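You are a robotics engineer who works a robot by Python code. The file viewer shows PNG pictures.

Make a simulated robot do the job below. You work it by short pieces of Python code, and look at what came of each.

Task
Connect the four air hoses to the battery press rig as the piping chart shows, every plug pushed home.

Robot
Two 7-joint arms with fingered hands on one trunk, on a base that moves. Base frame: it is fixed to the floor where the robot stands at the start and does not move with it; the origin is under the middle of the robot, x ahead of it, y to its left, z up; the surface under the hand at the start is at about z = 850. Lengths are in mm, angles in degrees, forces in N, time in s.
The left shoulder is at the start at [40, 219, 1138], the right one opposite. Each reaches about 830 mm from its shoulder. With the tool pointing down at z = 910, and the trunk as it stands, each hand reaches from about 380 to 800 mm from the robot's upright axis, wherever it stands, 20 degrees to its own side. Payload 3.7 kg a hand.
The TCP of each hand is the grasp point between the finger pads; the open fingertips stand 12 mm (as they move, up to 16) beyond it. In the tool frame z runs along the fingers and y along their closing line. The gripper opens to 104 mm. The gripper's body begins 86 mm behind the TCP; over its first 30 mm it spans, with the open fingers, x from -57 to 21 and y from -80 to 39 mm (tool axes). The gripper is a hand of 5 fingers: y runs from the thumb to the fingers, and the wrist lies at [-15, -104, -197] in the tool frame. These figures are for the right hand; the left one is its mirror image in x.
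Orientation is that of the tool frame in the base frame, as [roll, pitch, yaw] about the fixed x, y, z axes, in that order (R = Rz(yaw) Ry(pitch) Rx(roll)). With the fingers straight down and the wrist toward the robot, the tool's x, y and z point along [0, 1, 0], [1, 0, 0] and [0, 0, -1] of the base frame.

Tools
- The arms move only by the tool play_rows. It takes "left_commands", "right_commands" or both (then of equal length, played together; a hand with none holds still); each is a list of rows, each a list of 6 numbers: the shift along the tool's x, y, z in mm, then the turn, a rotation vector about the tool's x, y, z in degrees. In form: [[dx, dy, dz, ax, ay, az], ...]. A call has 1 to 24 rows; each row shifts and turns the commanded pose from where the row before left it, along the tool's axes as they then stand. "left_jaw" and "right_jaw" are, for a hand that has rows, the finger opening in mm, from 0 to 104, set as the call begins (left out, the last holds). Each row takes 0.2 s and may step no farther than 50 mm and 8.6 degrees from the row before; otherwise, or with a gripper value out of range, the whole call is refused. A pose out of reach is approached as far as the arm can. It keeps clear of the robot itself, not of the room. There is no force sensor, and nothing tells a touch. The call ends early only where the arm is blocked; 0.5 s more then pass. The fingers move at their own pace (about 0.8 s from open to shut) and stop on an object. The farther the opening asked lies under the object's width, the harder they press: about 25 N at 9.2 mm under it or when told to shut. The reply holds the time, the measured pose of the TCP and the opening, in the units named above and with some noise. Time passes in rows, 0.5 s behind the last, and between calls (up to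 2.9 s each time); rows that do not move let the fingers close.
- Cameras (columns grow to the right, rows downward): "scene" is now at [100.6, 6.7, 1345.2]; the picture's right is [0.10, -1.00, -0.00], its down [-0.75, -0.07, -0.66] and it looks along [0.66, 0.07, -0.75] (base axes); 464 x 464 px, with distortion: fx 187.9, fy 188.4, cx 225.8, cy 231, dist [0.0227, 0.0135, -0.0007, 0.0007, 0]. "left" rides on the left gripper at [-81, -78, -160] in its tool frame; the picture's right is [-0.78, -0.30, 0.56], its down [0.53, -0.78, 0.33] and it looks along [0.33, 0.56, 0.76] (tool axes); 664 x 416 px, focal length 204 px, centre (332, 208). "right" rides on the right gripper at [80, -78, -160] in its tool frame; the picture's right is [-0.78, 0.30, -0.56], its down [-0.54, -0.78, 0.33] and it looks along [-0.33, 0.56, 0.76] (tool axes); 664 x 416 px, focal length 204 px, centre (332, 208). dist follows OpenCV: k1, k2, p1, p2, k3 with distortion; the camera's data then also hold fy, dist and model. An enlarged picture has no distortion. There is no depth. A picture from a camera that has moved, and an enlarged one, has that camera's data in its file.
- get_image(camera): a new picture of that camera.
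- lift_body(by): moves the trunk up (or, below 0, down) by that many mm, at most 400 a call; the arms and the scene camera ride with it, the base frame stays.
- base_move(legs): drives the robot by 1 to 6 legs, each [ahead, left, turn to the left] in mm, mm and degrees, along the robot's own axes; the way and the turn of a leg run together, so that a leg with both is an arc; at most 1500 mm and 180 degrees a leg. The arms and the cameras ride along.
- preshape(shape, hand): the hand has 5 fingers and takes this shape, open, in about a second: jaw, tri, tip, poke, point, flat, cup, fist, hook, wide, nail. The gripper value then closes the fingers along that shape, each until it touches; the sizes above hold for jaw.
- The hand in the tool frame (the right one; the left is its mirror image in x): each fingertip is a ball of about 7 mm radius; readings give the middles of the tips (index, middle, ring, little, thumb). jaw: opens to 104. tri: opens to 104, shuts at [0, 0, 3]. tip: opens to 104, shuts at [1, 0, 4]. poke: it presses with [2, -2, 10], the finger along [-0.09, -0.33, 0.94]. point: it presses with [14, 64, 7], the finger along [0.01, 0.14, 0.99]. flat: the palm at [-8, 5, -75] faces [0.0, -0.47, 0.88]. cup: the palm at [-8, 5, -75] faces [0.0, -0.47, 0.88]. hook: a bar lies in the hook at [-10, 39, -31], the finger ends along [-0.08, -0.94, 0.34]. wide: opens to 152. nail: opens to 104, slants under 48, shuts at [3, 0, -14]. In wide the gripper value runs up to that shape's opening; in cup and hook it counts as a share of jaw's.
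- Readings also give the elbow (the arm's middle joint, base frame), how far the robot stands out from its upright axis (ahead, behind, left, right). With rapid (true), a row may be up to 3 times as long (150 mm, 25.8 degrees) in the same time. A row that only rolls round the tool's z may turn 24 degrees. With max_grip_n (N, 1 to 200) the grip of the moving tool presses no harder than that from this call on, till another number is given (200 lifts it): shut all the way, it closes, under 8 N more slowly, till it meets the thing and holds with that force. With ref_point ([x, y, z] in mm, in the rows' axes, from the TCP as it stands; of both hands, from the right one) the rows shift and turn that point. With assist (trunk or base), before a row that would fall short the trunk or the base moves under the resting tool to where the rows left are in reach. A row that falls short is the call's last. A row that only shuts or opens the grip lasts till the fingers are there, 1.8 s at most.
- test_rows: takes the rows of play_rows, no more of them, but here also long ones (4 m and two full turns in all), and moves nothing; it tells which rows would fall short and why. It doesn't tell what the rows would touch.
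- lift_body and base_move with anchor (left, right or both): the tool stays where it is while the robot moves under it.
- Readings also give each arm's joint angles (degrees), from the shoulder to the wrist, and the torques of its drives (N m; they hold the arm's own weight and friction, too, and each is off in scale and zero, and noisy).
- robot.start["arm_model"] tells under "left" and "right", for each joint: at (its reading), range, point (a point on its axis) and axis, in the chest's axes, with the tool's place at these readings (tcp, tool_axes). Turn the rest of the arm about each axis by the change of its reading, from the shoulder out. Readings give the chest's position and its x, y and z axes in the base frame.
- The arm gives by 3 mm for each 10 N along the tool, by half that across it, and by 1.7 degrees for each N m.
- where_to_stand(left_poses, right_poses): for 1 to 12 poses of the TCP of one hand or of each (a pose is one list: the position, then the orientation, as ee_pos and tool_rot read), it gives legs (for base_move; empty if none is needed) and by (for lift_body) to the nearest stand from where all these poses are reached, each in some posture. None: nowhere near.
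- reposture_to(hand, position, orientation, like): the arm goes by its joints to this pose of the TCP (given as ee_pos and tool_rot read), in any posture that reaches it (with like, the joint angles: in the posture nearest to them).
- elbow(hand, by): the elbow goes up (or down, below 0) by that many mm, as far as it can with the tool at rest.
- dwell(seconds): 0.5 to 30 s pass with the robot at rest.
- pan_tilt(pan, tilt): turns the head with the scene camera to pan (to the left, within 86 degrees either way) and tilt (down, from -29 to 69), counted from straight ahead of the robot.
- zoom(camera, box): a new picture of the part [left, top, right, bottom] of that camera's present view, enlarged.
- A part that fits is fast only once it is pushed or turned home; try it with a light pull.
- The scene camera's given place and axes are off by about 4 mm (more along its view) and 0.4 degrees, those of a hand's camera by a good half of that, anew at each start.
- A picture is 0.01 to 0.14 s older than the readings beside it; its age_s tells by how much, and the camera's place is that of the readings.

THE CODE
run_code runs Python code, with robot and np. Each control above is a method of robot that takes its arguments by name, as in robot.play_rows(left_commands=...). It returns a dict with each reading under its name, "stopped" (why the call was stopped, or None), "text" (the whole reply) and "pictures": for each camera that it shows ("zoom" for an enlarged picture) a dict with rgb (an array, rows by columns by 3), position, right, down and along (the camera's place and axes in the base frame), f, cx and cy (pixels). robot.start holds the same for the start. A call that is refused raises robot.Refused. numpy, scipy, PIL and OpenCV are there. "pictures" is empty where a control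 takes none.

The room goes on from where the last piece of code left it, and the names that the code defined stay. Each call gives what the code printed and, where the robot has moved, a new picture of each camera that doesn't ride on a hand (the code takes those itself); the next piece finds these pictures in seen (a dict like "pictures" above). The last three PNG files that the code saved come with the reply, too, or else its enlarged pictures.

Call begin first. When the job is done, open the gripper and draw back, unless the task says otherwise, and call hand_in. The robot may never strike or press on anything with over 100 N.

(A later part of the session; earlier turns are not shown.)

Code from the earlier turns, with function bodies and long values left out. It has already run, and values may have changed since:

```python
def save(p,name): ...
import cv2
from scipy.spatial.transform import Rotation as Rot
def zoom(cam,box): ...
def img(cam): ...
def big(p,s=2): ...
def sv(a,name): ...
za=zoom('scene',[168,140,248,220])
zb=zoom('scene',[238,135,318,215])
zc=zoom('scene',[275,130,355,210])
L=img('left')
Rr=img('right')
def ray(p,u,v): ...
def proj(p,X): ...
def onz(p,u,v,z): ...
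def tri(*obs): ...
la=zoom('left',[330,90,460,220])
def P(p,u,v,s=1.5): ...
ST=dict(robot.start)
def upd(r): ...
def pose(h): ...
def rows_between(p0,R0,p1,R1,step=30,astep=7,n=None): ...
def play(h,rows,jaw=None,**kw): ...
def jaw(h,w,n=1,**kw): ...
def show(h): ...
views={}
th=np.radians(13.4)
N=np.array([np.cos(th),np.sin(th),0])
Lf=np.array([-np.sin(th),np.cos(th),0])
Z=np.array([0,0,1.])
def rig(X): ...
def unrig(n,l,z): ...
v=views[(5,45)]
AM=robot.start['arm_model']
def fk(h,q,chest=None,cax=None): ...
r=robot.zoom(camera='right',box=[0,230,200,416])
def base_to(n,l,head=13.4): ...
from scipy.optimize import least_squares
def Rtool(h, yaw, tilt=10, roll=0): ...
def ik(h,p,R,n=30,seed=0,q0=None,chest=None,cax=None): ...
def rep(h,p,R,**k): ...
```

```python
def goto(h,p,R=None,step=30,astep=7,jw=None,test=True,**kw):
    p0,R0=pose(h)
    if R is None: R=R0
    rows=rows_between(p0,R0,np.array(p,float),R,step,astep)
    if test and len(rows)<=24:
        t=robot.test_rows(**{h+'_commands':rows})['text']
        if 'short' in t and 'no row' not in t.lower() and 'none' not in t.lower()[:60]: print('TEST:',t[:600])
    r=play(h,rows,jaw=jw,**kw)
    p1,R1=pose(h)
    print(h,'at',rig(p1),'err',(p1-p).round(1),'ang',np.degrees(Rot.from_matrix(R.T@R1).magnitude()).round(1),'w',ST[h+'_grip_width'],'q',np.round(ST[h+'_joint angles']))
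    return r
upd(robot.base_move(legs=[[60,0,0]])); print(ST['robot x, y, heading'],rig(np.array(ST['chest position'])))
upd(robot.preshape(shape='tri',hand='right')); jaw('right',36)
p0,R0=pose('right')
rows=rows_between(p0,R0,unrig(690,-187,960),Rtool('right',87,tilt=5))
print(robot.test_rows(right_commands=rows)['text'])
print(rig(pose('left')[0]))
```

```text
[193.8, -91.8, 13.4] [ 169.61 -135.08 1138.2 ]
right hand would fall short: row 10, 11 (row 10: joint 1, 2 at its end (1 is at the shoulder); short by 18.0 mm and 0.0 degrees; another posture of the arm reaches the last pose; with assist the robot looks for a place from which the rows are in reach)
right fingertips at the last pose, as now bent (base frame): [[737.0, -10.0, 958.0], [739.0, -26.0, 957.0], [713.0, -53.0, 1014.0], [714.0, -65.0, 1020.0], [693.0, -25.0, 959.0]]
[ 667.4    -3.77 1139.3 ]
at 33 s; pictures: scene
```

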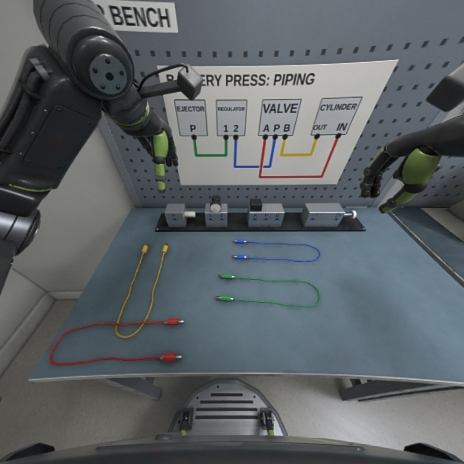

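```python
def eul(R): return [float(x) for x in Rot.from_matrix(R).as_euler('xyz',degrees=True)]
def repost(h,p,R,like=None):
    k={} if like is None else dict(like=[float(x) for x in like])
    r=upd(robot.reposture_to(hand=h,position=[float(x) for x in p],orientation=eul(R),**k)); show(h); return r
pr=unrig(620,-330,1030); Rr0=Rtool('right',87,tilt=5)
rep('right',pr,Rr0,n=6,q0=np.array([80,25,-95,100,45,-70,85.]))
pl=unrig(620,130,1030); Rl0=Rtool('left',-90,tilt=0)
rep('left',pl,Rl0,n=8)
```

```text
[ 107.   58.  -92.  124. -108.   78. -107.] margin 20.0 elb [ 379. -615. 1192.] wr [ 514. -357. 1225.]
    [104.  58. -88. 124.  71. -80.  72.] margin 20.0 elb [ 382. -615. 1182.] wr [ 514. -357. 1225.]
    [-38. 130.  46. 124.  79. -56.  79.] margin 17.0 elb [ 349. -588. 1299.] wr [ 514. -357. 1225.]
    [ 104.   69.  -88.  123. -108.   79. -124.] margin 21.0 elb [ 338.  372. 1171.] wr [ 516.  145. 1227.]
    [ -28.  123.   34.  123.  -98.   54. -118.] margin 21.0 elb [ 309.  344. 1290.] wr [ 516.  145. 1227.]
    [ 79.  66. -58. 123.  68. -89.  52.] margin 21.0 elb [ 354.  366. 1121.] wr [ 516.  145. 1227.]
at 33 s; pictures: none, as the robot has not moved
```

```python
repost('right',pr,Rr0,like=[100,58,-85,124,70,-80,70])
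goto('left',unrig(600,170,1030),Rl0)
goto('right',unrig(690,-200,930),Rr0)
sv(big(img('right')),'a.png')
```

```text
right t 36.8 pos [679.0, -176.9, 1030.5] rot [-179.9, -5.3, 100.3] w 35.6 
  q [96.8, 58.6, -79.9, 125.1, 69.1, -83.6, 71.2] elb [516.9, -511.5, 1166.2] 
  tq [7.21, -1.26, 6.66, -1.56, -0.51, 0.39, -0.09]
left at [ 600.96  173.04 1031.2 ] err [0.2 3.2 1.2] ang 0.2 w 103.7 q [ 77.  75. -56. 125.  72. -85.  47.]
right at [ 690.4  -203.23  929.  ] err [ 1.1 -3.1 -1. ] ang 0.2 w 35.6 q [ 86.  32. -88. 107.  51. -79.  82.]
at 42 s; pictures: scene, a.png
```

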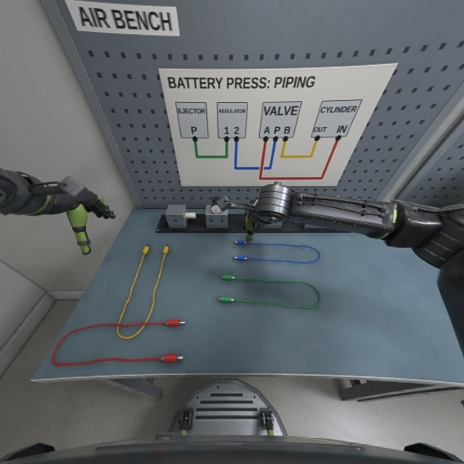

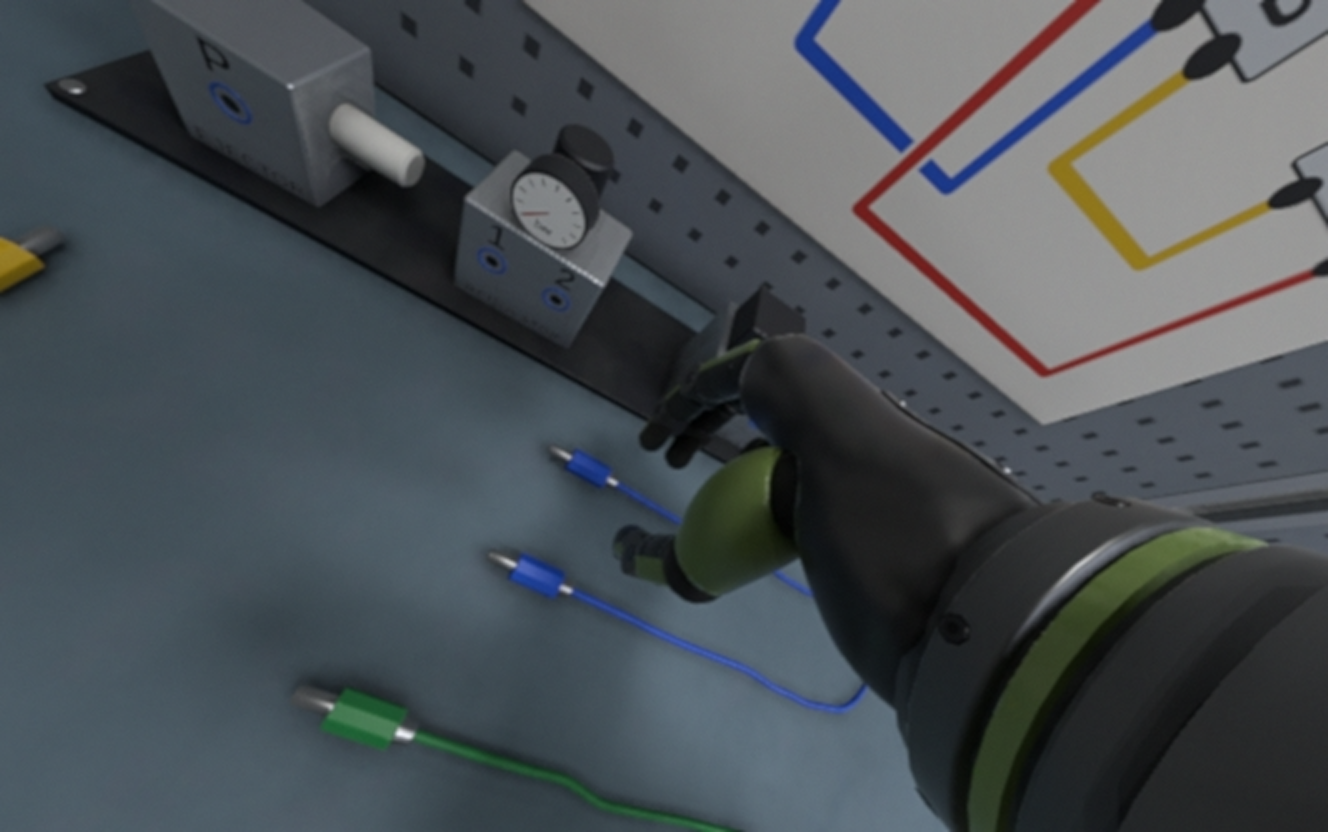

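```python
def look(cam,X,mag=6,base=None):
    p=base if base is not None else img(cam)
    u,v=proj(p,X); H,W=p['rgb'].shape[:2]; w,hh=W/mag,H/mag
    l=np.clip(u-w/2,0,W-w); t=np.clip(v-hh/2,0,H-hh)
    return zoom(cam,[l,t,l+w,t+hh])
def crop(p,X,half=100,s=3):
    # returns a picture dict of an upscaled crop around the 3D point X
    u,v=proj(p,X); a=np.asarray(p['rgb'])
    M=np.array([[s,0,half*s-s*u],[0,s,half*s-s*v]],float)
    q=dict(p); q['rgb']=cv2.warpAffine(a,M,(int(2*half*s),int(2*half*s)),flags=cv2.INTER_CUBIC)
    q['f']=p['f']*s; q['cx']=p['cx']*s+M[0,2]; q['cy']=p['cy']*s+M[1,2]; q.pop('fy',None)
    return q
b1=np.array([741.15,-15.33,851.5]); b2=np.array([673.64,-27.6,851.5])
A=crop(look('right',b1),b1,170,2); B=crop(look('right',b2),b2,170,2)
C=crop(look('scene',b1),b1,85,4); D=crop(look('scene',b2),b2,85,4)
sv(np.vstack([np.hstack([A['rgb'],B['rgb']]),np.hstack([C['rgb'],D['rgb']])]),'a.png')
```

```text
at 42 s; pictures: a.png
```

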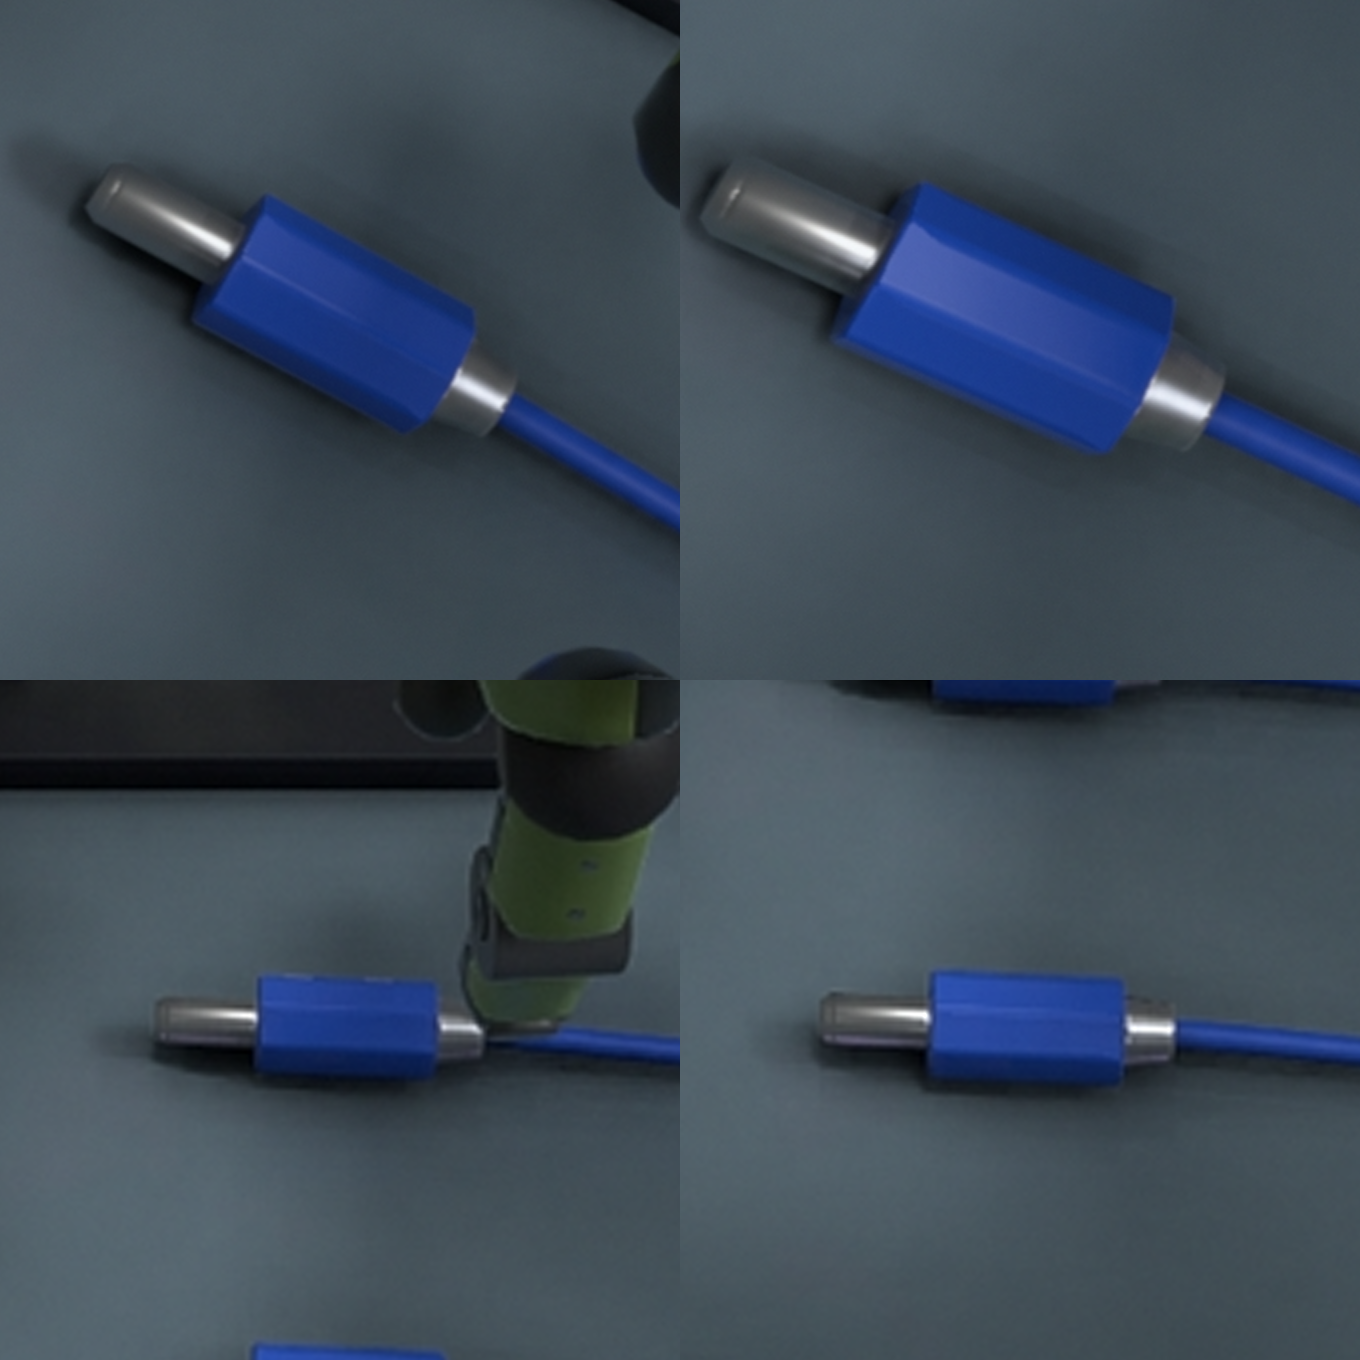

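```python
for nm,a,c in [('tip',(104,187),(154,341)),('front',(233,261),(257,344)),('rear',(436,370),(437,350)),('ferr',(500,405),(484,354))]:
    X,e=tri((A,*a),(C,*c)); print('b1',nm,rig(X),e)
for nm,a,c in [('tip',(722-680,192),(820-680,338)),('front',(878-680,263),(929-680,344)),('rear',(1135-680,374),(1123-680,351)),('ferr',(1205-680,408),(1175-680,353))]:
    X,e=tri((B,*a),(D,*c)); print('b2',nm,rig(X),e)
print('scale D',D['f']/((b2-D['position'])@D['along']),'B',B['f']/((b2-B['position'])@B['along']))
PORT=dict(EP=unrig(790,49.5,892),R1=unrig(790,-80,892),R2=unrig(790,-120.5,892),VA=unrig(789,-241,892),VP=unrig(789,-281,892),VB=unrig(789,-321.5,892),OUT=unrig(789,-450,892),IN=unrig(789,-534,892))
def rectify(p,X,half=16,s=12):
    # picture of the port's face plane round X: columns to the right (-Lf), rows down
    g=(np.arange(2*half*s)-half*s+.5)/s
    a,b=np.meshgrid(g,g); W=X[None,None]-a[...,None]*Lf-b[...,None]*Z
    d=W-p['position']; z=d@p['along']
    u=p['cx']+p['f']*(d@p['right'])/z; v=p['cy']+p['f']*(d@p['down'])/z
    return cv2.remap(np.asarray(p['rgb']),u.astype(np.float32),v.astype(np.float32),cv2.INTER_CUBIC),g
def ring(p,X,half=16,s=12,r0=7.2):
    im,g=rectify(p,X,half,s); f=im.astype(float)
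    bl=cv2.GaussianBlur(f[...,2]-f[...,0],(0,0),2)
    k=np.arange(-10*s,10*s+1)/s; rr=np.hypot(*np.meshgrid(k,k))
    K=np.exp(-((rr-r0)/0.7)**2); K[rr>10]=0; m=(rr<=10)&(rr>4.8); K=np.where(m,K-K[m].mean(),0)
    c=cv2.filter2D(bl,-1,K,borderType=cv2.BORDER_REPLICATE)
    i,j=np.unravel_index(np.argmax(c),c.shape)
    Y=X-g[j]*Lf-g[i]*Z
    im=im.copy(); cv2.circle(im,(int(j),int(i)),int(r0*s),(255,0,0),1); cv2.drawMarker(im,(int(j),int(i)),(255,0,0),cv2.MARKER_CROSS,10)
    return Y,c.max()/np.abs(K).sum(),im
OBS=[]
def obs(cam,names,store=True):
    base=img(cam); ims=[]
    for n in names:
        p=look(cam,PORT[n],base=base); Y,sc,im=ring(p,PORT[n]); ims.append(im)
        print(cam,n,rig(Y),round(sc,1))
        if store: OBS.append(dict(cam=cam,name=n,pos=np.array(p['position']),R=np.column_stack([p['right'],p['down'],p['along']]),d=(Y-p['position'])/np.linalg.norm(Y-p['position']),t=ST['time_s']))
    return np.hstack(ims)
a=obs('right',['EP','R1','R2']); b=obs('scene',['EP','R1','IN']); c=obs('left',['R1','R2','EP'])
sv(np.vstack([a,b,c]),'a.png')
```

```text
b1 tip [ 726.15 -158.89  841.25] [0.71 0.71]
b1 front [ 724.17 -174.58  842.77] [0.46 0.46]
b1 rear [ 723.49 -201.35  841.74] [0.91 0.91]
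b1 ferr [ 722.35 -208.94  842.56] [0.19 0.19]
b2 tip [ 652.49 -154.52  847.02] [1.12 1.12]
b2 front [ 651.59 -169.83  846.72] [0.92 0.92]
b2 rear [ 650.55 -196.65  846.19] [1.03 1.03]
b2 ferr [ 649.79 -203.96  846.8 ] [0.83 0.83]
scale D 7.26728500025711 B 10.853353714371373
right EP [790.    52.04 898.29] 26.4
right R1 [790.   -78.13 897.29] 25.2
right R2 [ 790.   -118.46  897.04] 23.8
scene EP [790.    51.04 890.96] 15.0
scene R1 [790.   -80.63 890.79] 15.3
scene IN [ 789.   -530.21  880.71] 0.3
left R1 [790.   -82.54 891.96] 24.5
left R2 [ 790.   -123.21  891.71] 22.5
left EP [790.    49.37 892.96] 21.8
at 42 s; pictures: a.png
```

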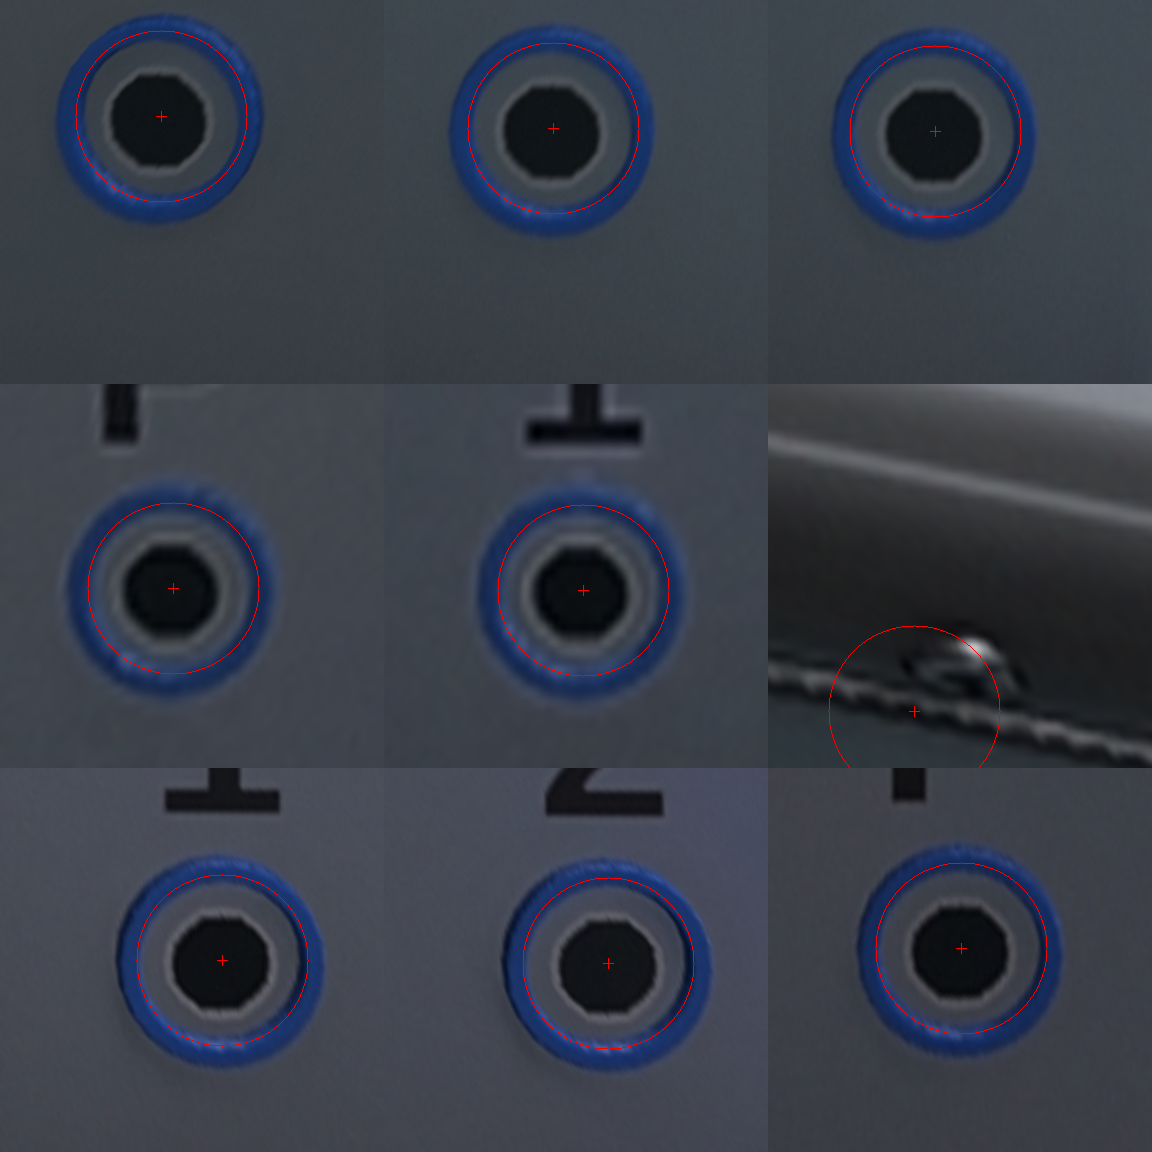

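```python
def ring(p,X,half=20,s=10,r0=7.7):
    im,g=rectify(p,X,half,s); f=im.astype(float)
    bl=cv2.GaussianBlur(f[...,2]-f[...,0],(0,0),2)
    k=np.arange(-11*s,11*s+1)/s; rr=np.hypot(*np.meshgrid(k,k))
    K=np.exp(-((rr-r0)/0.9)**2); m=(rr<=11)&(rr>4.6); K=np.where(m,K-K[m].mean(),0)
    c=cv2.filter2D(bl,-1,K,borderType=cv2.BORDER_REPLICATE)
    i,j=np.unravel_index(np.argmax(c),c.shape); sc=c.max()/np.abs(K).sum()
    gr=f.mean(2); a,b=np.meshgrid(g,g); r=np.hypot(a-g[j],b-g[i])
    lo=np.median(gr[r<2.5]); hi=np.median(gr[(r>5)&(r<6)])
    w=np.clip((0.35*lo+0.65*hi-gr)/(0.3*(hi-lo)+1e-6),0,1)*(r<5.4)
    area=w.sum()/s/s; ca,cb=((w*a).sum()/w.sum(),(w*b).sum()/w.sum()) if w.sum()>0 else (0,0)
    ok=sc>7 and 42<area<66 and np.hypot(ca-g[j],cb-g[i])<1.2
    Y=X-ca*Lf-cb*Z
    im=im.copy(); cv2.circle(im,(int((ca+half)*s),int((cb+half)*s)),int(4.1*s),(255,0,0),1)
    return Y,ok,im,sc,area
OBS=[]
def obs(cam,names=None,store=True,vb=True):
    base=img(cam); ims=[]; H,W=base['rgb'].shape[:2]; out={}
    for n in names or PORT:
        d=PORT[n]-base['position']
        if d@base['along']<30 or d@N/np.linalg.norm(d)<0.25: continue
        u,v=proj(base,PORT[n])
        if not(10<u<W-10 and 10<v<H-10): continue
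        p=look(cam,PORT[n],base=base); Y,ok,im,sc,ar=ring(p,PORT[n]); ims.append(im)
        if ok:
            out[n]=rig(Y)[1:].round(1)
            if store: OBS.append(dict(cam=cam,name=n,pos=np.array(p['position']),R=np.column_stack([p['right'],p['down'],p['along']]),d=(Y-p['position'])/np.linalg.norm(Y-p['position']),t=ST['time_s']))
    if vb: print(cam,out)
    return ims
for c in ['right','left','scene']: obs(c)
upd(robot.preshape(shape='tip',hand='right')); jaw('right',34)
for p,R in [(unrig(690,-400,930),Rtool('right',87,tilt=25)),(unrig(650,-520,960),Rtool('right',100,tilt=10)),(unrig(640,-330,930),Rtool('right',40,tilt=25)),(unrig(680,-280,930),Rtool('right',0,tilt=30)),(unrig(660,-150,930),Rtool('right',0,tilt=30,roll=20))]:
    goto('right',p,R); obs('right'); obs('scene'); obs('left')
sv(big(img('left')),'a.png'); sv(big(img('right')),'b.png')
```

```text
right {'EP': array([ 52.3, 897.9]), 'R1': array([-78., 897.]), 'R2': array([-118.3,  896.7]), 'VP': array([-281.3,  896.7])}
left {'EP': array([ 49.5, 892.6]), 'R1': array([-82.4, 891.7]), 'R2': array([-123.1,  891.4])}
scene {'EP': array([ 51.3, 890.7]), 'R1': array([-80.4, 890.5]), 'R2': array([-121. ,  890.5])}
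right at [ 689.32 -397.16  930.7 ] err [-1.3  2.6  0.7] ang 0.4 w 33.1 q [ 80.  70. -84. 106.  75. -45.  52.]
right {'EP': array([ 50.6, 901.5]), 'R1': array([-77.9, 900.2]), 'R2': array([-117.6,  899.8]), 'VA': array([-238.3,  899.9]), 'VP': array([-278.3,  899.5]), 'VB': array([-318.3,  899.1])}
scene {'EP': array([ 51.4, 890.6]), 'R1': array([-80.3, 890.5]), 'R2': array([-120.9,  890.5]), 'VA': array([-242.4,  891.2]), 'VP': array([-282.9,  891.2]), 'VB': array([-323.5,  891.2])}
left {'EP': array([ 51.7, 896. ]), 'R1': array([-79.1, 895.7]), 'R2': array([-119.4,  895.6])}
right at [ 650.97 -525.78  957.9 ] err [ 2.3 -5.4 -2.1] ang 0.6 w 33.2 q [ 82.  81. -79.  99.  94. -56.  10.]
right {'R2': array([-113.4,  892. ]), 'VA': array([-236.,  893.]), 'VP': array([-276.5,  892.9]), 'VB': array([-316.9,  892.8]), 'OUT': array([-446.8,  892.7])}
scene {'EP': array([ 51.4, 890.7]), 'R1': array([-80.3, 890.5]), 'R2': array([-120.8,  890.5]), 'VA': array([-242.3,  891.3]), 'VP': array([-282.9,  891.3]), 'VB': array([-323.4,  891.2]), 'OUT': array([-453.2,  891.1]), 'IN': array([-538.4,  891.1])}
left {'EP': array([ 49.8, 893.2]), 'R1': array([-81.5, 892.4]), 'R2': array([-122. ,  892.2])}
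right at [ 639.38 -324.61  933.6 ] err [-1.9  5.1  3.6] ang 0.3 w 33.2 q [ 78.  51. -83. 130.  38. -97. 132.]
right {'R2': array([-120.5,  898.5]), 'VA': array([-241. ,  898.7]), 'VP': array([-281.2,  898.4]), 'VB': array([-321.4,  898.1]), 'OUT': array([-450.7,  897.2]), 'IN': array([-536.1,  896.6])}
scene {'EP': array([ 51.3, 890.6]), 'R1': array([-80.4, 890.5]), 'R2': array([-121. ,  890.5]), 'VA': array([-242.5,  891.2]), 'VP': array([-283. ,  891.2]), 'VB': array([-323.6,  891.2])}
left {'EP': array([ 50.5, 896.3]), 'R1': array([-80. , 895.6]), 'R2': array([-120.3,  895.3])}
TEST: right hand would fall short: row 6 (row 6: joint 6, 7 at its end (1 is at the shoulder); short by 5.0 mm and 4.0 degrees; another posture of the arm reaches the last pose; with assist the robot looks for a place from which the rows are in reach)
right fingertips at the last pose, as now bent (base frame): [[735.0, -139.0, 925.0], [696.0, -119.0, 964.0], [677.0, -120.0, 963.0], [665.0, -122.0, 964.0], [723.0, -91.0, 926.0]]
right at [ 678.41 -285.49  928.7 ] err [-0.3 -5.7 -1.3] ang 3.5 w 33.2 q [  88.   26.  -97.  108.   52. -115.  173.]
right {'VA': array([-241.8,  900.6]), 'VP': array([-281.9,  900.1]), 'VB': array([-322.1,  899.6]), 'OUT': array([-452. ,  898.1])}
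scene {'EP': array([ 51.2, 890.5]), 'R1': array([-80.5, 890.3]), 'R2': array([-121.1,  890.3])}
left {'EP': array([ 50.3, 896.1]), 'R1': array([-80.3, 895.4]), 'R2': array([-120.5,  895.1])}
TEST: right hand would fall short: row 1, 2, 3, 4, 5 (row 1: joint 6, 7 at its end (1 is at the shoulder); short by 19.0 mm and 3.0 degrees; another posture of the arm reaches the last pose; with assist the robot looks for a place from which the rows are in reach)
right fingertips at the last pose, as now bent (base frame): [[684.0, -13.0, 918.0], [649.0, -9.0, 965.0], [631.0, -10.0, 965.0], [618.0, -12.0, 966.0], [673.0, 31.0, 936.0]]
right at [ 677.84 -276.21  928.4 ] err [  46.6 -118.6   -1.6] ang 18.8 w 33.2 q [  87.   25.  -96.  107.   52. -115.  173.]
right {'R2': array([-120.5,  899.6]), 'VA': array([-240.8,  899.7]), 'VP': array([-280.9,  899.3]), 'VB': array([-321.3,  898.7]), 'OUT': array([-451.2,  897.1])}
scene {'EP': array([ 51.3, 890.6]), 'R1': array([-80.5, 890.5]), 'R2': array([-121. ,  890.4])}
left {'EP': array([ 50.3, 896.2]), 'R1': array([-80.3, 895.4]), 'R2': array([-120.6,  895.2])}
at 53 s; pictures: scene, a.png, b.png
```

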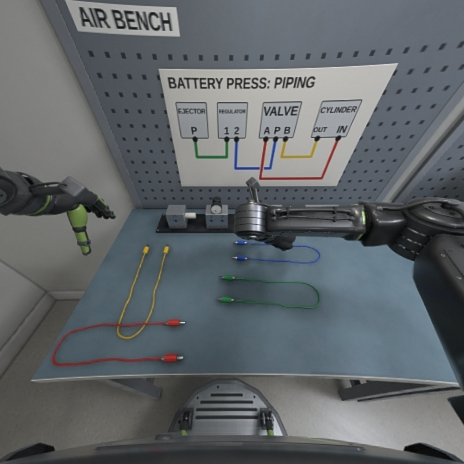

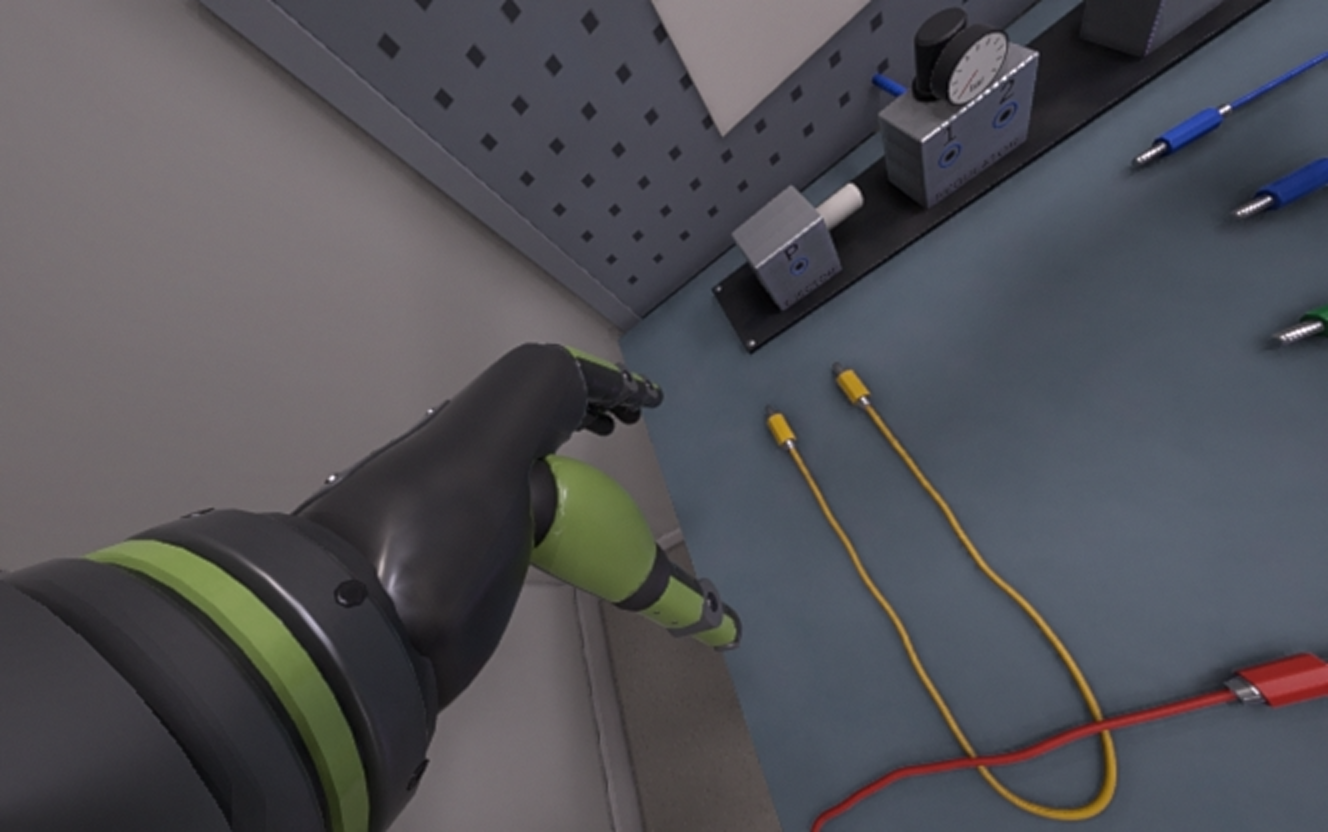

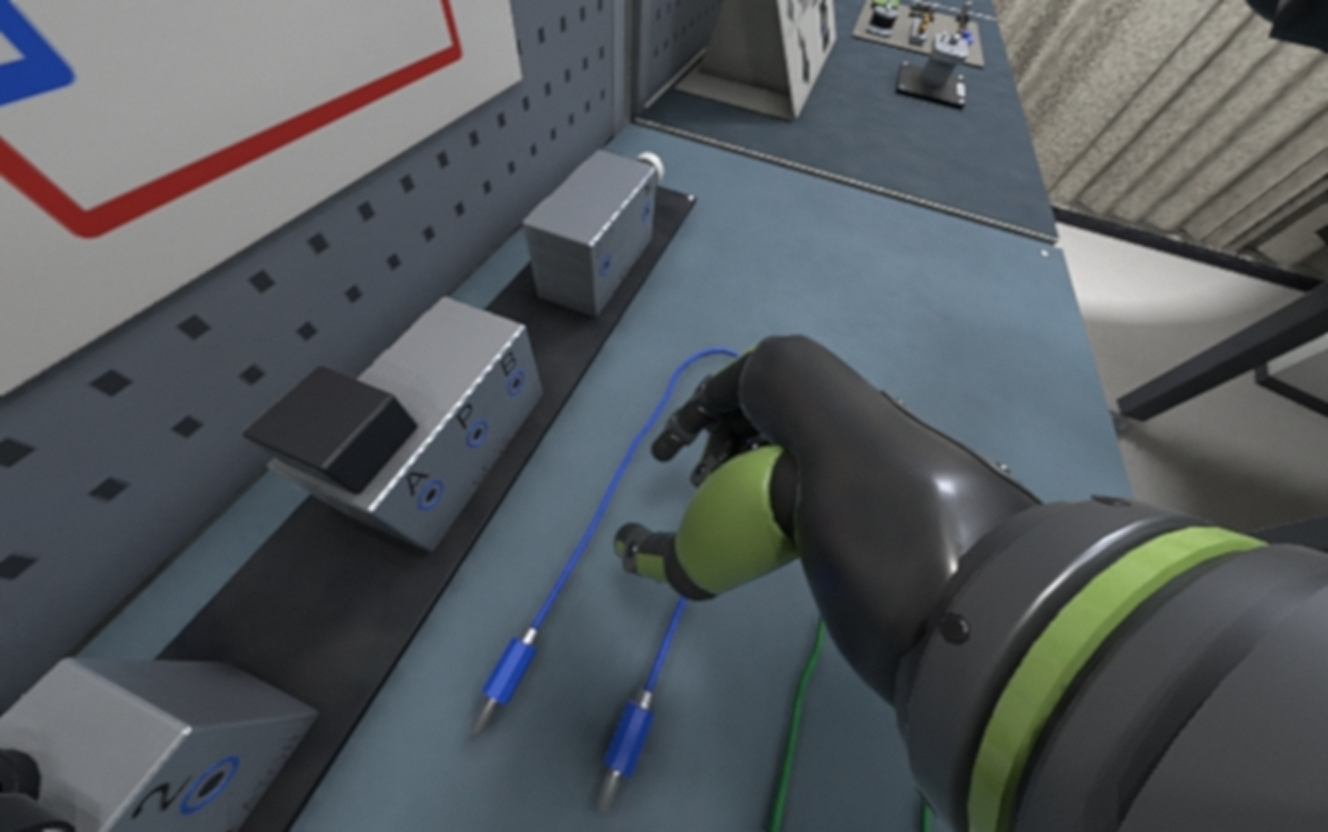

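```python
for o in OBS:
    if o['cam']=='left' and o['name']=='EP': print(o['t'],o['pos'],Rot.from_matrix(o['R']).as_euler('xyz',degrees=True),(o['R'].T@o['d'])*1000)
for i in range(5):
    upd(robot.dwell(seconds=0.5)); print(ST['time_s'],ST['left_ee_pos'],ST['left_tool_rot'],ST['left_joint angles'],ST['right_ee_pos'],ST['right_tool_rot'])
    obs('left',['EP'],store=False); obs('right',['VA'],store=False)
```

```text
41.7 [ 487.   210.6 1191.2] [-156.63   33.79  -97.49] [ 297.19 -329.05  896.35]
46.7 [ 487.8  211.  1192.3] [-156.49   33.82  -97.24] [ 295.37 -327.51  897.54]
48.2 [ 487.7  209.1 1190.2] [-156.51   33.85  -97.42] [ 294.2  -326.85  898.14]
51.0 [ 489.   211.  1191.4] [-156.52   33.83  -97.36] [ 296.51 -328.59  896.66]
52.7 [ 488.6  210.7 1191.4] [-156.49   33.87  -97.37] [ 296.43 -328.54  896.71]
53.3 [ 488.8  211.5 1191.3] [-156.53   33.81  -97.36] [ 297.59 -329.74  895.83]
53.8 [544.2, 306.5, 1030.3] [-179.9, -0.1, 103.6] [74.4, 75.2, -53.9, 125.4, 71.2, -84.7, 47.4] [723.3, -111.6, 928.1] [-178.2, -29.5, 15.9]
left {'EP': array([ 50.5, 896.2])}
right {'VA': array([-240.4,  900. ])}
54.3 [544.1, 306.4, 1030.3] [-179.9, -0.1, 103.6] [74.4, 75.2, -53.9, 125.4, 71.2, -84.7, 47.4] [723.2, -111.7, 928.2] [-178.3, -29.5, 15.8]
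left {'EP': array([ 50.5, 896.3])}
right {'VA': array([-240.5,  900.1])}
54.8 [544.1, 306.4, 1030.3] [-179.9, -0.1, 103.6] [74.4, 75.2, -53.9, 125.4, 71.2, -84.7, 47.4] [723.2, -111.7, 928.2] [-178.3, -29.5, 15.8]
left {'EP': array([ 50.5, 896.3])}
right {'VA': array([-240.4,  900.1])}
55.3 [544.1, 306.4, 1030.3] [-179.9, -0.1, 103.6] [74.4, 75.2, -53.9, 125.4, 71.2, -84.7, 47.4] [723.2, -111.7, 928.2] [-178.3, -29.5, 15.8]
left {'EP': array([ 50.5, 896.3])}
right {'VA': array([-240.4,  900. ])}
55.8 [544.1, 306.4, 1030.3] [-179.9, -0.1, 103.6] [74.4, 75.2, -53.9, 125.4, 71.2, -84.7, 47.4] [723.2, -111.7, 928.2] [-178.3, -29.5, 15.8]
left {'EP': array([ 50.5, 896.3])}
right {'VA': array([-240.4,  900.1])}
at 56 s; pictures: scene, 234_zoom.png, 237_zoom.png, 239_zoom.png
```

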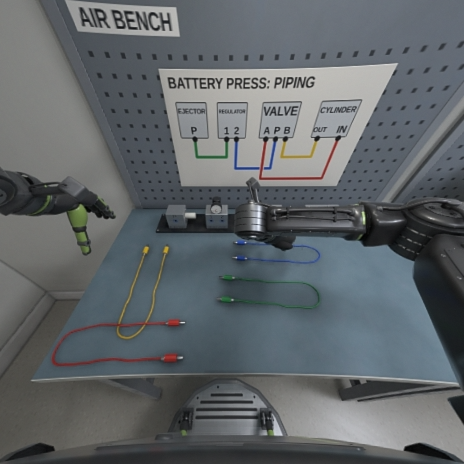

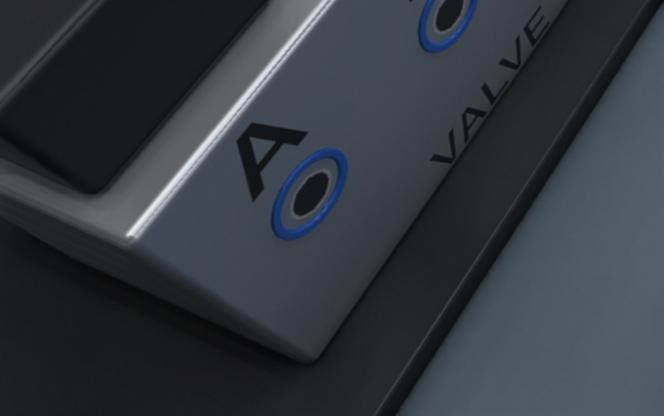

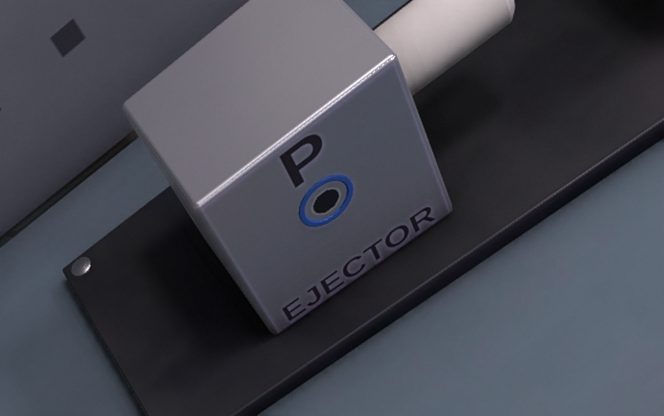

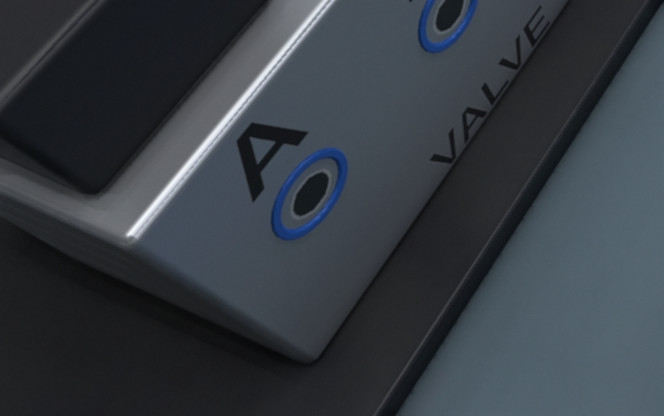

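```python
def chest_at(n,l,dh,z=1138):
    a=th+np.radians(dh); C=np.array([[np.cos(a),-np.sin(a),0],[np.sin(a),np.cos(a),0],[0,0,1]])
    return dict(chest=unrig(n,l,z),cax=C)
def best(h,p,R,q0,**k):
    s=ik(h,p,R,n=1,q0=np.array(q0,float),**k)
    if not s: return None
    q=s[0]; rg=np.array(AM[h]['range']); return q.round(0).astype(int).tolist(),int(np.min(np.minimum(q-rg[:,0],rg[:,1]-q)))
qf=[88,20,-97,80,-128,100,-20]
for (n,l,dh,z) in [(170,-135,0,1138),(170,-135,0,1225),(170,-60,0,1225),(170,-100,25,1138),(170,-100,25,1225)]:
    print((n,l,dh,z))
    for nm in ['EP','R1','R2','VP']:
        print('  ',nm,[best('right',PORT[nm]-30*N,Rtool('right',0,tilt=30,roll=ro),qf,**chest_at(n,l,dh,z)) for ro in (0,20)])
    print('   b1',best('right',unrig(720,-187,850),Rtool('right',87,30),[88,20,-97,80,-128,60,-100],**chest_at(n,l,dh,z)),'g2',best('right',unrig(500,-137,850),Rtool('right',87,30),[88,20,-97,80,-128,60,-100],**chest_at(n,l,dh,z)))
print(Rtool('right',0,30,20)[:,2]@Lf)
```

```text
(170, -135, 0, 1138)
   EP [None, None]
   R1 [([87, -22, -109, 41, -118, 100, -17], 1), ([92, -7, -107, 62, -109, 87, -3], 15)]
   R2 [([92, -13, -113, 55, -113, 98, -11], 9), ([95, 0, -109, 70, -109, 85, -2], 22)]
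   VP [([100, 13, -120, 84, -114, 92, -6], 23), ([96, 27, -109, 91, -115, 82, -6], 33)]
   b1 ([67, 39, -83, 100, -138, 48, -94], 26) g2 None
(170, -135, 0, 1225)
   EP [None, None]
   R1 [None, ([80, -9, -106, 55, -119, 82, -3], 13)]
   R2 [([78, -16, -112, 44, -124, 94, -12], 6), ([83, -2, -108, 64, -119, 81, -1], 21)]
   VP [([87, 11, -119, 77, -124, 89, -4], 25), ([84, 25, -109, 85, -125, 77, -4], 37)]
   b1 ([52, 35, -76, 91, -147, 41, -99], 17) g2 None
(170, -60, 0, 1225)
   EP [None, ([77, -22, -103, 36, -122, 82, -10], 1)]
   R1 [([81, -9, -114, 55, -122, 93, -8], 13), ([84, 4, -110, 70, -119, 80, 0], 27)]
   R2 [([84, -2, -117, 64, -121, 92, -6], 20), ([85, 11, -110, 76, -121, 79, 0], 33)]
   VP [([87, 23, -119, 84, -130, 87, -7], 28), ([82, 36, -106, 89, -129, 75, -11], 35)]
   b1 ([51, 44, -74, 92, -137, 35, -109], 26) g2 ([-21, 3, -10, 133, -164, 68, -157], 0)
(170, -100, 25, 1138)
   EP [([93, -4, -119, 52, -101, 103, -1], 12), ([97, 10, -113, 72, -102, 90, 13], 25)]
   R1 [([103, 18, -126, 86, -101, 98, 10], 16), ([100, 33, -115, 98, -109, 89, 16], 25)]
   R2 [([104, 25, -126, 93, -104, 98, 11], 16), ([100, 41, -114, 103, -112, 90, 14], 24)]
   VP [([101, 58, -121, 112, -124, 102, 1], 12), ([87, 72, -98, 116, -125, 92, -4], 23)]
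   b1 ([14, 76, -32, 121, -143, 46, -89], 20) g2 None
(170, -100, 25, 1225)
   EP [([80, -7, -114, 41, -113, 99, -2], 15), ([85, 9, -111, 66, -112, 86, 14], 28)]
   R1 [([89, 17, -123, 79, -110, 96, 12], 19), ([87, 32, -113, 92, -119, 86, 18], 29)]
   R2 [([90, 24, -124, 86, -113, 96, 14], 19), ([86, 39, -112, 98, -122, 86, 16], 29)]
   VP [([85, 54, -117, 105, -132, 97, 6], 18), ([71, 69, -95, 110, -135, 83, 1], 29)]
   b1 ([-2, 57, -18, 111, -151, 44, -104], 13) g2 ([-38, -23, 12, 142, -164, 61, -172], 0)
0.2961981327260238
at 56 s; pictures: none, as the robot has not moved
```

```python
def bundle(OBS):
    names=list(PORT); cams=['scene','left','right']
    keys=sorted({(o['cam'],o['t']) for o in OBS}); 
    x0=np.r_[[790,0,892,0],[rig(PORT[n])[1] for n in names],np.zeros(18),np.zeros(6*len(keys))]
    def ports(x): return {n:unrig(x[0]+x[1]*(x[4+i]+250)/1000,x[4+i],x[2]) for i,n in enumerate(names)}
    def f(x):
        Pn=ports(x); res=[]; m=x[12:30].reshape(3,6); e=x[30:].reshape(-1,6)
        for o in OBS:
            c=m[cams.index(o['cam'])]+e[keys.index((o['cam'],o['t']))]
            pos=o['pos']+o['R']@c[:3]; R=o['R']@Rot.from_rotvec(np.radians(c[3:])).as_matrix()
            d=R.T@(Pn[o['name']]-pos); d/=np.linalg.norm(d)
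            res+=list((d-o['R'].T@o['d'])/0.0006)
        for i,c in enumerate(cams):
            s=(3,0.3) if c=='scene' else (1.6,0.17); res+=list(m[i,:3]/s[0])+list(m[i,3:]/s[1])
        for k,ee in zip(keys,e):
            s=(0.3,0.03) if k[0]=='scene' else (1.2,0.15); res+=list(ee[:3]/s[0])+list(ee[3:]/s[1])
        res.append(x[3]); return np.array(res)
    s=least_squares(f,x0); x=s.x
    print('cost',s.cost,len(s.fun)); print('face n',x[0],'slope deg',np.degrees(x[1]/1000),'z',x[2]); print(dict(zip(names,x[4:12].round(1)))); print(x[12:30].reshape(3,6))
    return ports(x),dict(zip(cams,x[12:30].reshape(3,6))),dict(zip(keys,x[30:].reshape(-1,6)))
Pn,MOUNT,E=bundle(OBS)
for k,v in E.items():
    if k[0]!='scene': print(k,v)
```

```text
cost 10.634571359658825 358
face n 787.3809118326805 slope deg 0.3132483620948762 z 897.4339737907413
{'EP': np.float64(49.9), 'R1': np.float64(-80.4), 'R2': np.float64(-120.5), 'VA': np.float64(-241.0), 'VP': np.float64(-281.1), 'VB': np.float64(-321.2), 'OUT': np.float64(-449.3), 'IN': np.float64(-533.3)}
[[-0.88 -1.67  1.43  0.19  0.02  0.17]
 [-0.58 -0.04 -1.34  0.07  0.03  0.01]
 [ 1.55  1.89  1.07  0.07 -0.06 -0.02]]
('left', 41.7) [-0.69 -0.72  0.31  0.04 -0.08 -0.09]
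('left', 46.7) [ 0.93 -0.32  0.08  0.03  0.05  0.09]
('left', 48.2) [-0.76 -0.33 -0.34  0.06 -0.04 -0.05]
('left', 51.0) [ 0.14  0.44 -0.3  -0.02  0.04  0.02]
('left', 52.7) [ 0.03  0.44 -0.27 -0.02  0.03  0.01]
('left', 53.3) [ 0.03  0.47 -0.24 -0.03  0.03  0.01]
('right', 41.7) [ 0.14  0.04  1.14  0.07 -0.12 -0.03]
('right', 46.7) [ 0.15  1.04  0.13 -0.1   0.08 -0.09]
('right', 48.2) [ 0.76 -0.84 -0.58  0.11  0.    0.17]
('right', 51.0) [-0.54  0.21 -0.41 -0.   -0.03 -0.01]
('right', 52.7) [ 0.06  0.74  0.14 -0.05 -0.   -0.04]
('right', 53.3) [ 0.3  -0.13  0.18  0.03  0.01 -0.02]
at 56 s; pictures: none, as the robot has not moved
```

```python
PORT=Pn
def fix(p,cam):
    p=dict(p); R=np.column_stack([p['right'],p['down'],p['along']]); m=MOUNT[cam]
    p['position']=np.array(p['position'])+R@m[:3]; R=R@Rot.from_rotvec(np.radians(m[3:])).as_matrix()
    p['right'],p['down'],p['along']=R.T; p['cam']=cam; return p
def zoom(cam,box): return fix(robot.zoom(camera=cam,box=[int(round(b)) for b in box])['pictures']['zoom'],cam)
def img(cam): return fix(robot.get_image(camera=cam)['pictures'][cam],cam)
def goto(h,p,R=None,step=30,astep=7,jw=None,test=True,vb=True,**kw):
    p0,R0=pose(h); p=np.array(p,float)
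    if R is None: R=R0
    rows=rows_between(p0,R0,p,R,step,astep)
    if test:
        t=robot.test_rows(**{h+'_commands':rows if len(rows)<=24 else rows_between(p0,R0,p,R,n=24)})['text']
        if 'would fall short' in t: raise RuntimeError(t[:500])
    r=play(h,rows,jaw=jw,**kw)
    p1,R1=pose(h)
    if vb: print(h,'at',rig(p1),'err',rig(p1-p).round(1),'ang',np.degrees(Rot.from_matrix(R.T@R1).magnitude()).round(1),'w',ST[h+'_grip_width'],'q',np.round(ST[h+'_joint angles']))
    return r
goto('right',unrig(650,-340,1020),Rtool('right',70,20))
pr=unrig(640,-330,1030); R=Rtool('right',87,25)
like=best('right',pr,R,[90,50,-90,110,-120,60,-100]); print(like)
repost('right',pr,R,like=like[0])
```

```text
right at [ 651.99 -341.6  1021.7 ] err [ 2.  -1.6  1.7] ang 0.2 w 33.2 q [101.  63. -90. 123.  64. -73.  91.]
([89, 68, -77, 120, -105, 62, -112], 23)
right t 64.1 pos [698.1, -172.7, 1030.4] rot [-179.7, -25.2, 100.2] w 33.2 
  q [89.5, 67.9, -77.5, 120.9, -104.5, 61.8, -111.8] elb [481.7, -544.7, 1149.0] 
  tq [7.23, -0.62, 7.19, -1.0, -0.27, -0.51, -0.06]
at 64 s; pictures: scene
```

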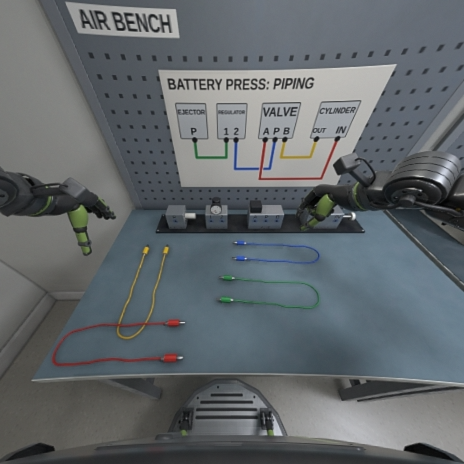

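```python
def cmask(a,col):
    hsv=cv2.cvtColor(np.asarray(a),cv2.COLOR_RGB2HSV); H,S_,V=[hsv[...,i].astype(int) for i in range(3)]
    if col=='b': m=(H>103)&(H<128)&(S_>135)&(V>35)
    if col=='g': m=(H>50)&(H<85)&(S_>105)&(V>30)
    if col=='r': m=((H<9)|(H>168))&(S_>120)&(V>40)
    if col=='y': m=(H>14)&(H<32)&(S_>130)&(V>55)
    return m.astype(np.uint8)
def projN(p,X):
    d=X-p['position']; z=d@p['along']; return np.column_stack([p['cx']+p['f']*(d@p['right'])/z,p['cy']+p['f']*(d@p['down'])/z])
def circ(c,d,r,n=24):
    a=np.cross(d,Z); a/=np.linalg.norm(a); b=np.cross(a,d); t=np.arange(n)*2*np.pi/n
    return c+r*(np.outer(np.cos(t),a)+np.outer(np.sin(t),b))
BL,BR,SL,SR=26.,7.3,15.,3.6
def draw(p,c,d,col=(255,255,0)):
    a=np.ascontiguousarray(p['rgb']).copy()
    for s0,s1,r in [(-BL/2,BL/2,BR),(BL/2,BL/2+SL,SR)]:
        pts=projN(p,np.vstack([circ(c+d*s0,d,r),circ(c+d*s1,d,r)]))
        cv2.polylines(a,[(cv2.convexHull(pts.astype(np.float32))*16).astype(np.int32)],True,col,1,cv2.LINE_AA,4)
    return a
def dirv(yaw,pitch=0):
    a,b=np.radians([yaw,pitch]); return np.cos(b)*(np.cos(a)*N+np.sin(a)*Lf)+np.sin(b)*Z
def blob(p,X,col):
    sc=p['f']/((X-p['position'])@p['along']); k=int(sc*6)|1
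    m=cv2.morphologyEx(cmask(p['rgb'],col),cv2.MORPH_CLOSE,np.ones((3,3),np.uint8))
    mo=cv2.morphologyEx(m,cv2.MORPH_OPEN,cv2.getStructuringElement(cv2.MORPH_ELLIPSE,(k,k)))
    n,lab,st,cen=cv2.connectedComponentsWithStats(mo); u=proj(p,X)
    i=1+np.argmin(np.linalg.norm(cen[1:]-u,axis=1))
    mm=m*cv2.dilate((lab==i).astype(np.uint8),np.ones((max(3,k//2),)*2,np.uint8))
    ys,xs=np.nonzero(mm); return np.column_stack([xs,ys]).astype(float),sc
DIRS=np.column_stack([np.cos(np.arange(48)*np.pi/24),np.sin(np.arange(48)*np.pi/24)])
def fitplug(ps,c0,yaw0,col,z=857.,freez=False):
    bl=[blob(p,c0,col) for p in ps]; sup=[(b@DIRS.T).max(0)+.5 for b,_ in bl]
    def f(x):
        c=np.array([x[0],x[1],x[3] if freez else z]); d=dirv(x[2]); res=[]
        for i,(p,s,(b,sc)) in enumerate(zip(ps,sup,bl)):
            pts=projN(p,np.vstack([circ(c-d*BL/2,d,BR),circ(c+d*BL/2,d,BR)]))
            res+=list(((pts@DIRS.T).max(0)-s)/sc+x[4+i])
        return np.r_[res,(x[3]-z)*0.01]
    c=onz(ps[0],*bl[0][0].mean(0),z)
    s=least_squares(f,np.r_[c[0],c[1],yaw0,z,np.zeros(len(ps))],loss='soft_l1',f_scale=0.3); x=s.x
    c=np.array([x[0],x[1],x[3] if freez else z])
    print('plug',[p['cam'] for p in ps],rig(c),'yaw',x[2].round(1),'rms',np.sqrt(np.mean(s.fun**2)).round(2),'bias',x[4:])
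    return c,x[2]
def view(cam,X,mm=35,px=440):
    p=look(cam,X); sc=p['f']/((X-p['position'])@p['along']); half=mm*sc
    return crop(p,X,half,(px/2+.01)/half)
b1=unrig(719,-187,857)
goto('right',b1+Z*45,Rtool('right',87,25))
A=view('right',b1); B=view('scene',b1); C=view('left',b1)
ims=[]
for p in (A,B,C):
    c,y=fitplug([p],b1,87,'b'); ims.append(draw(p,c,dirv(y)))
fitplug([A,B,C],b1,87,'b',freez=True)
sv(np.hstack(ims),'a.png'); sv(big(view('scene',b1+Z*60,90),2),'b.png')
```

```text
right at [ 718.73 -187.88  900.4 ] err [-0.3 -0.9 -1.6] ang 0.7 w 33.2 q [  77.   38.  -84.  102. -131.   57.  -96.]
plug ['right'] [ 717.6  -184.96  857.  ] yaw 91.4 rms 1.31 bias [-0.67]
plug ['scene'] [ 715.97 -186.27  857.  ] yaw 86.4 rms 0.27 bias [-0.18]
plug ['left'] [ 717.25 -187.33  857.  ] yaw 91.2 rms 1.09 bias [-0.92]
plug ['right', 'scene', 'left'] [ 716.25 -186.08  857.88] yaw 88.7 rms 1.49 bias [-0.34 -0.07 -1.13]
at 66 s; pictures: scene, a.png, b.png
```

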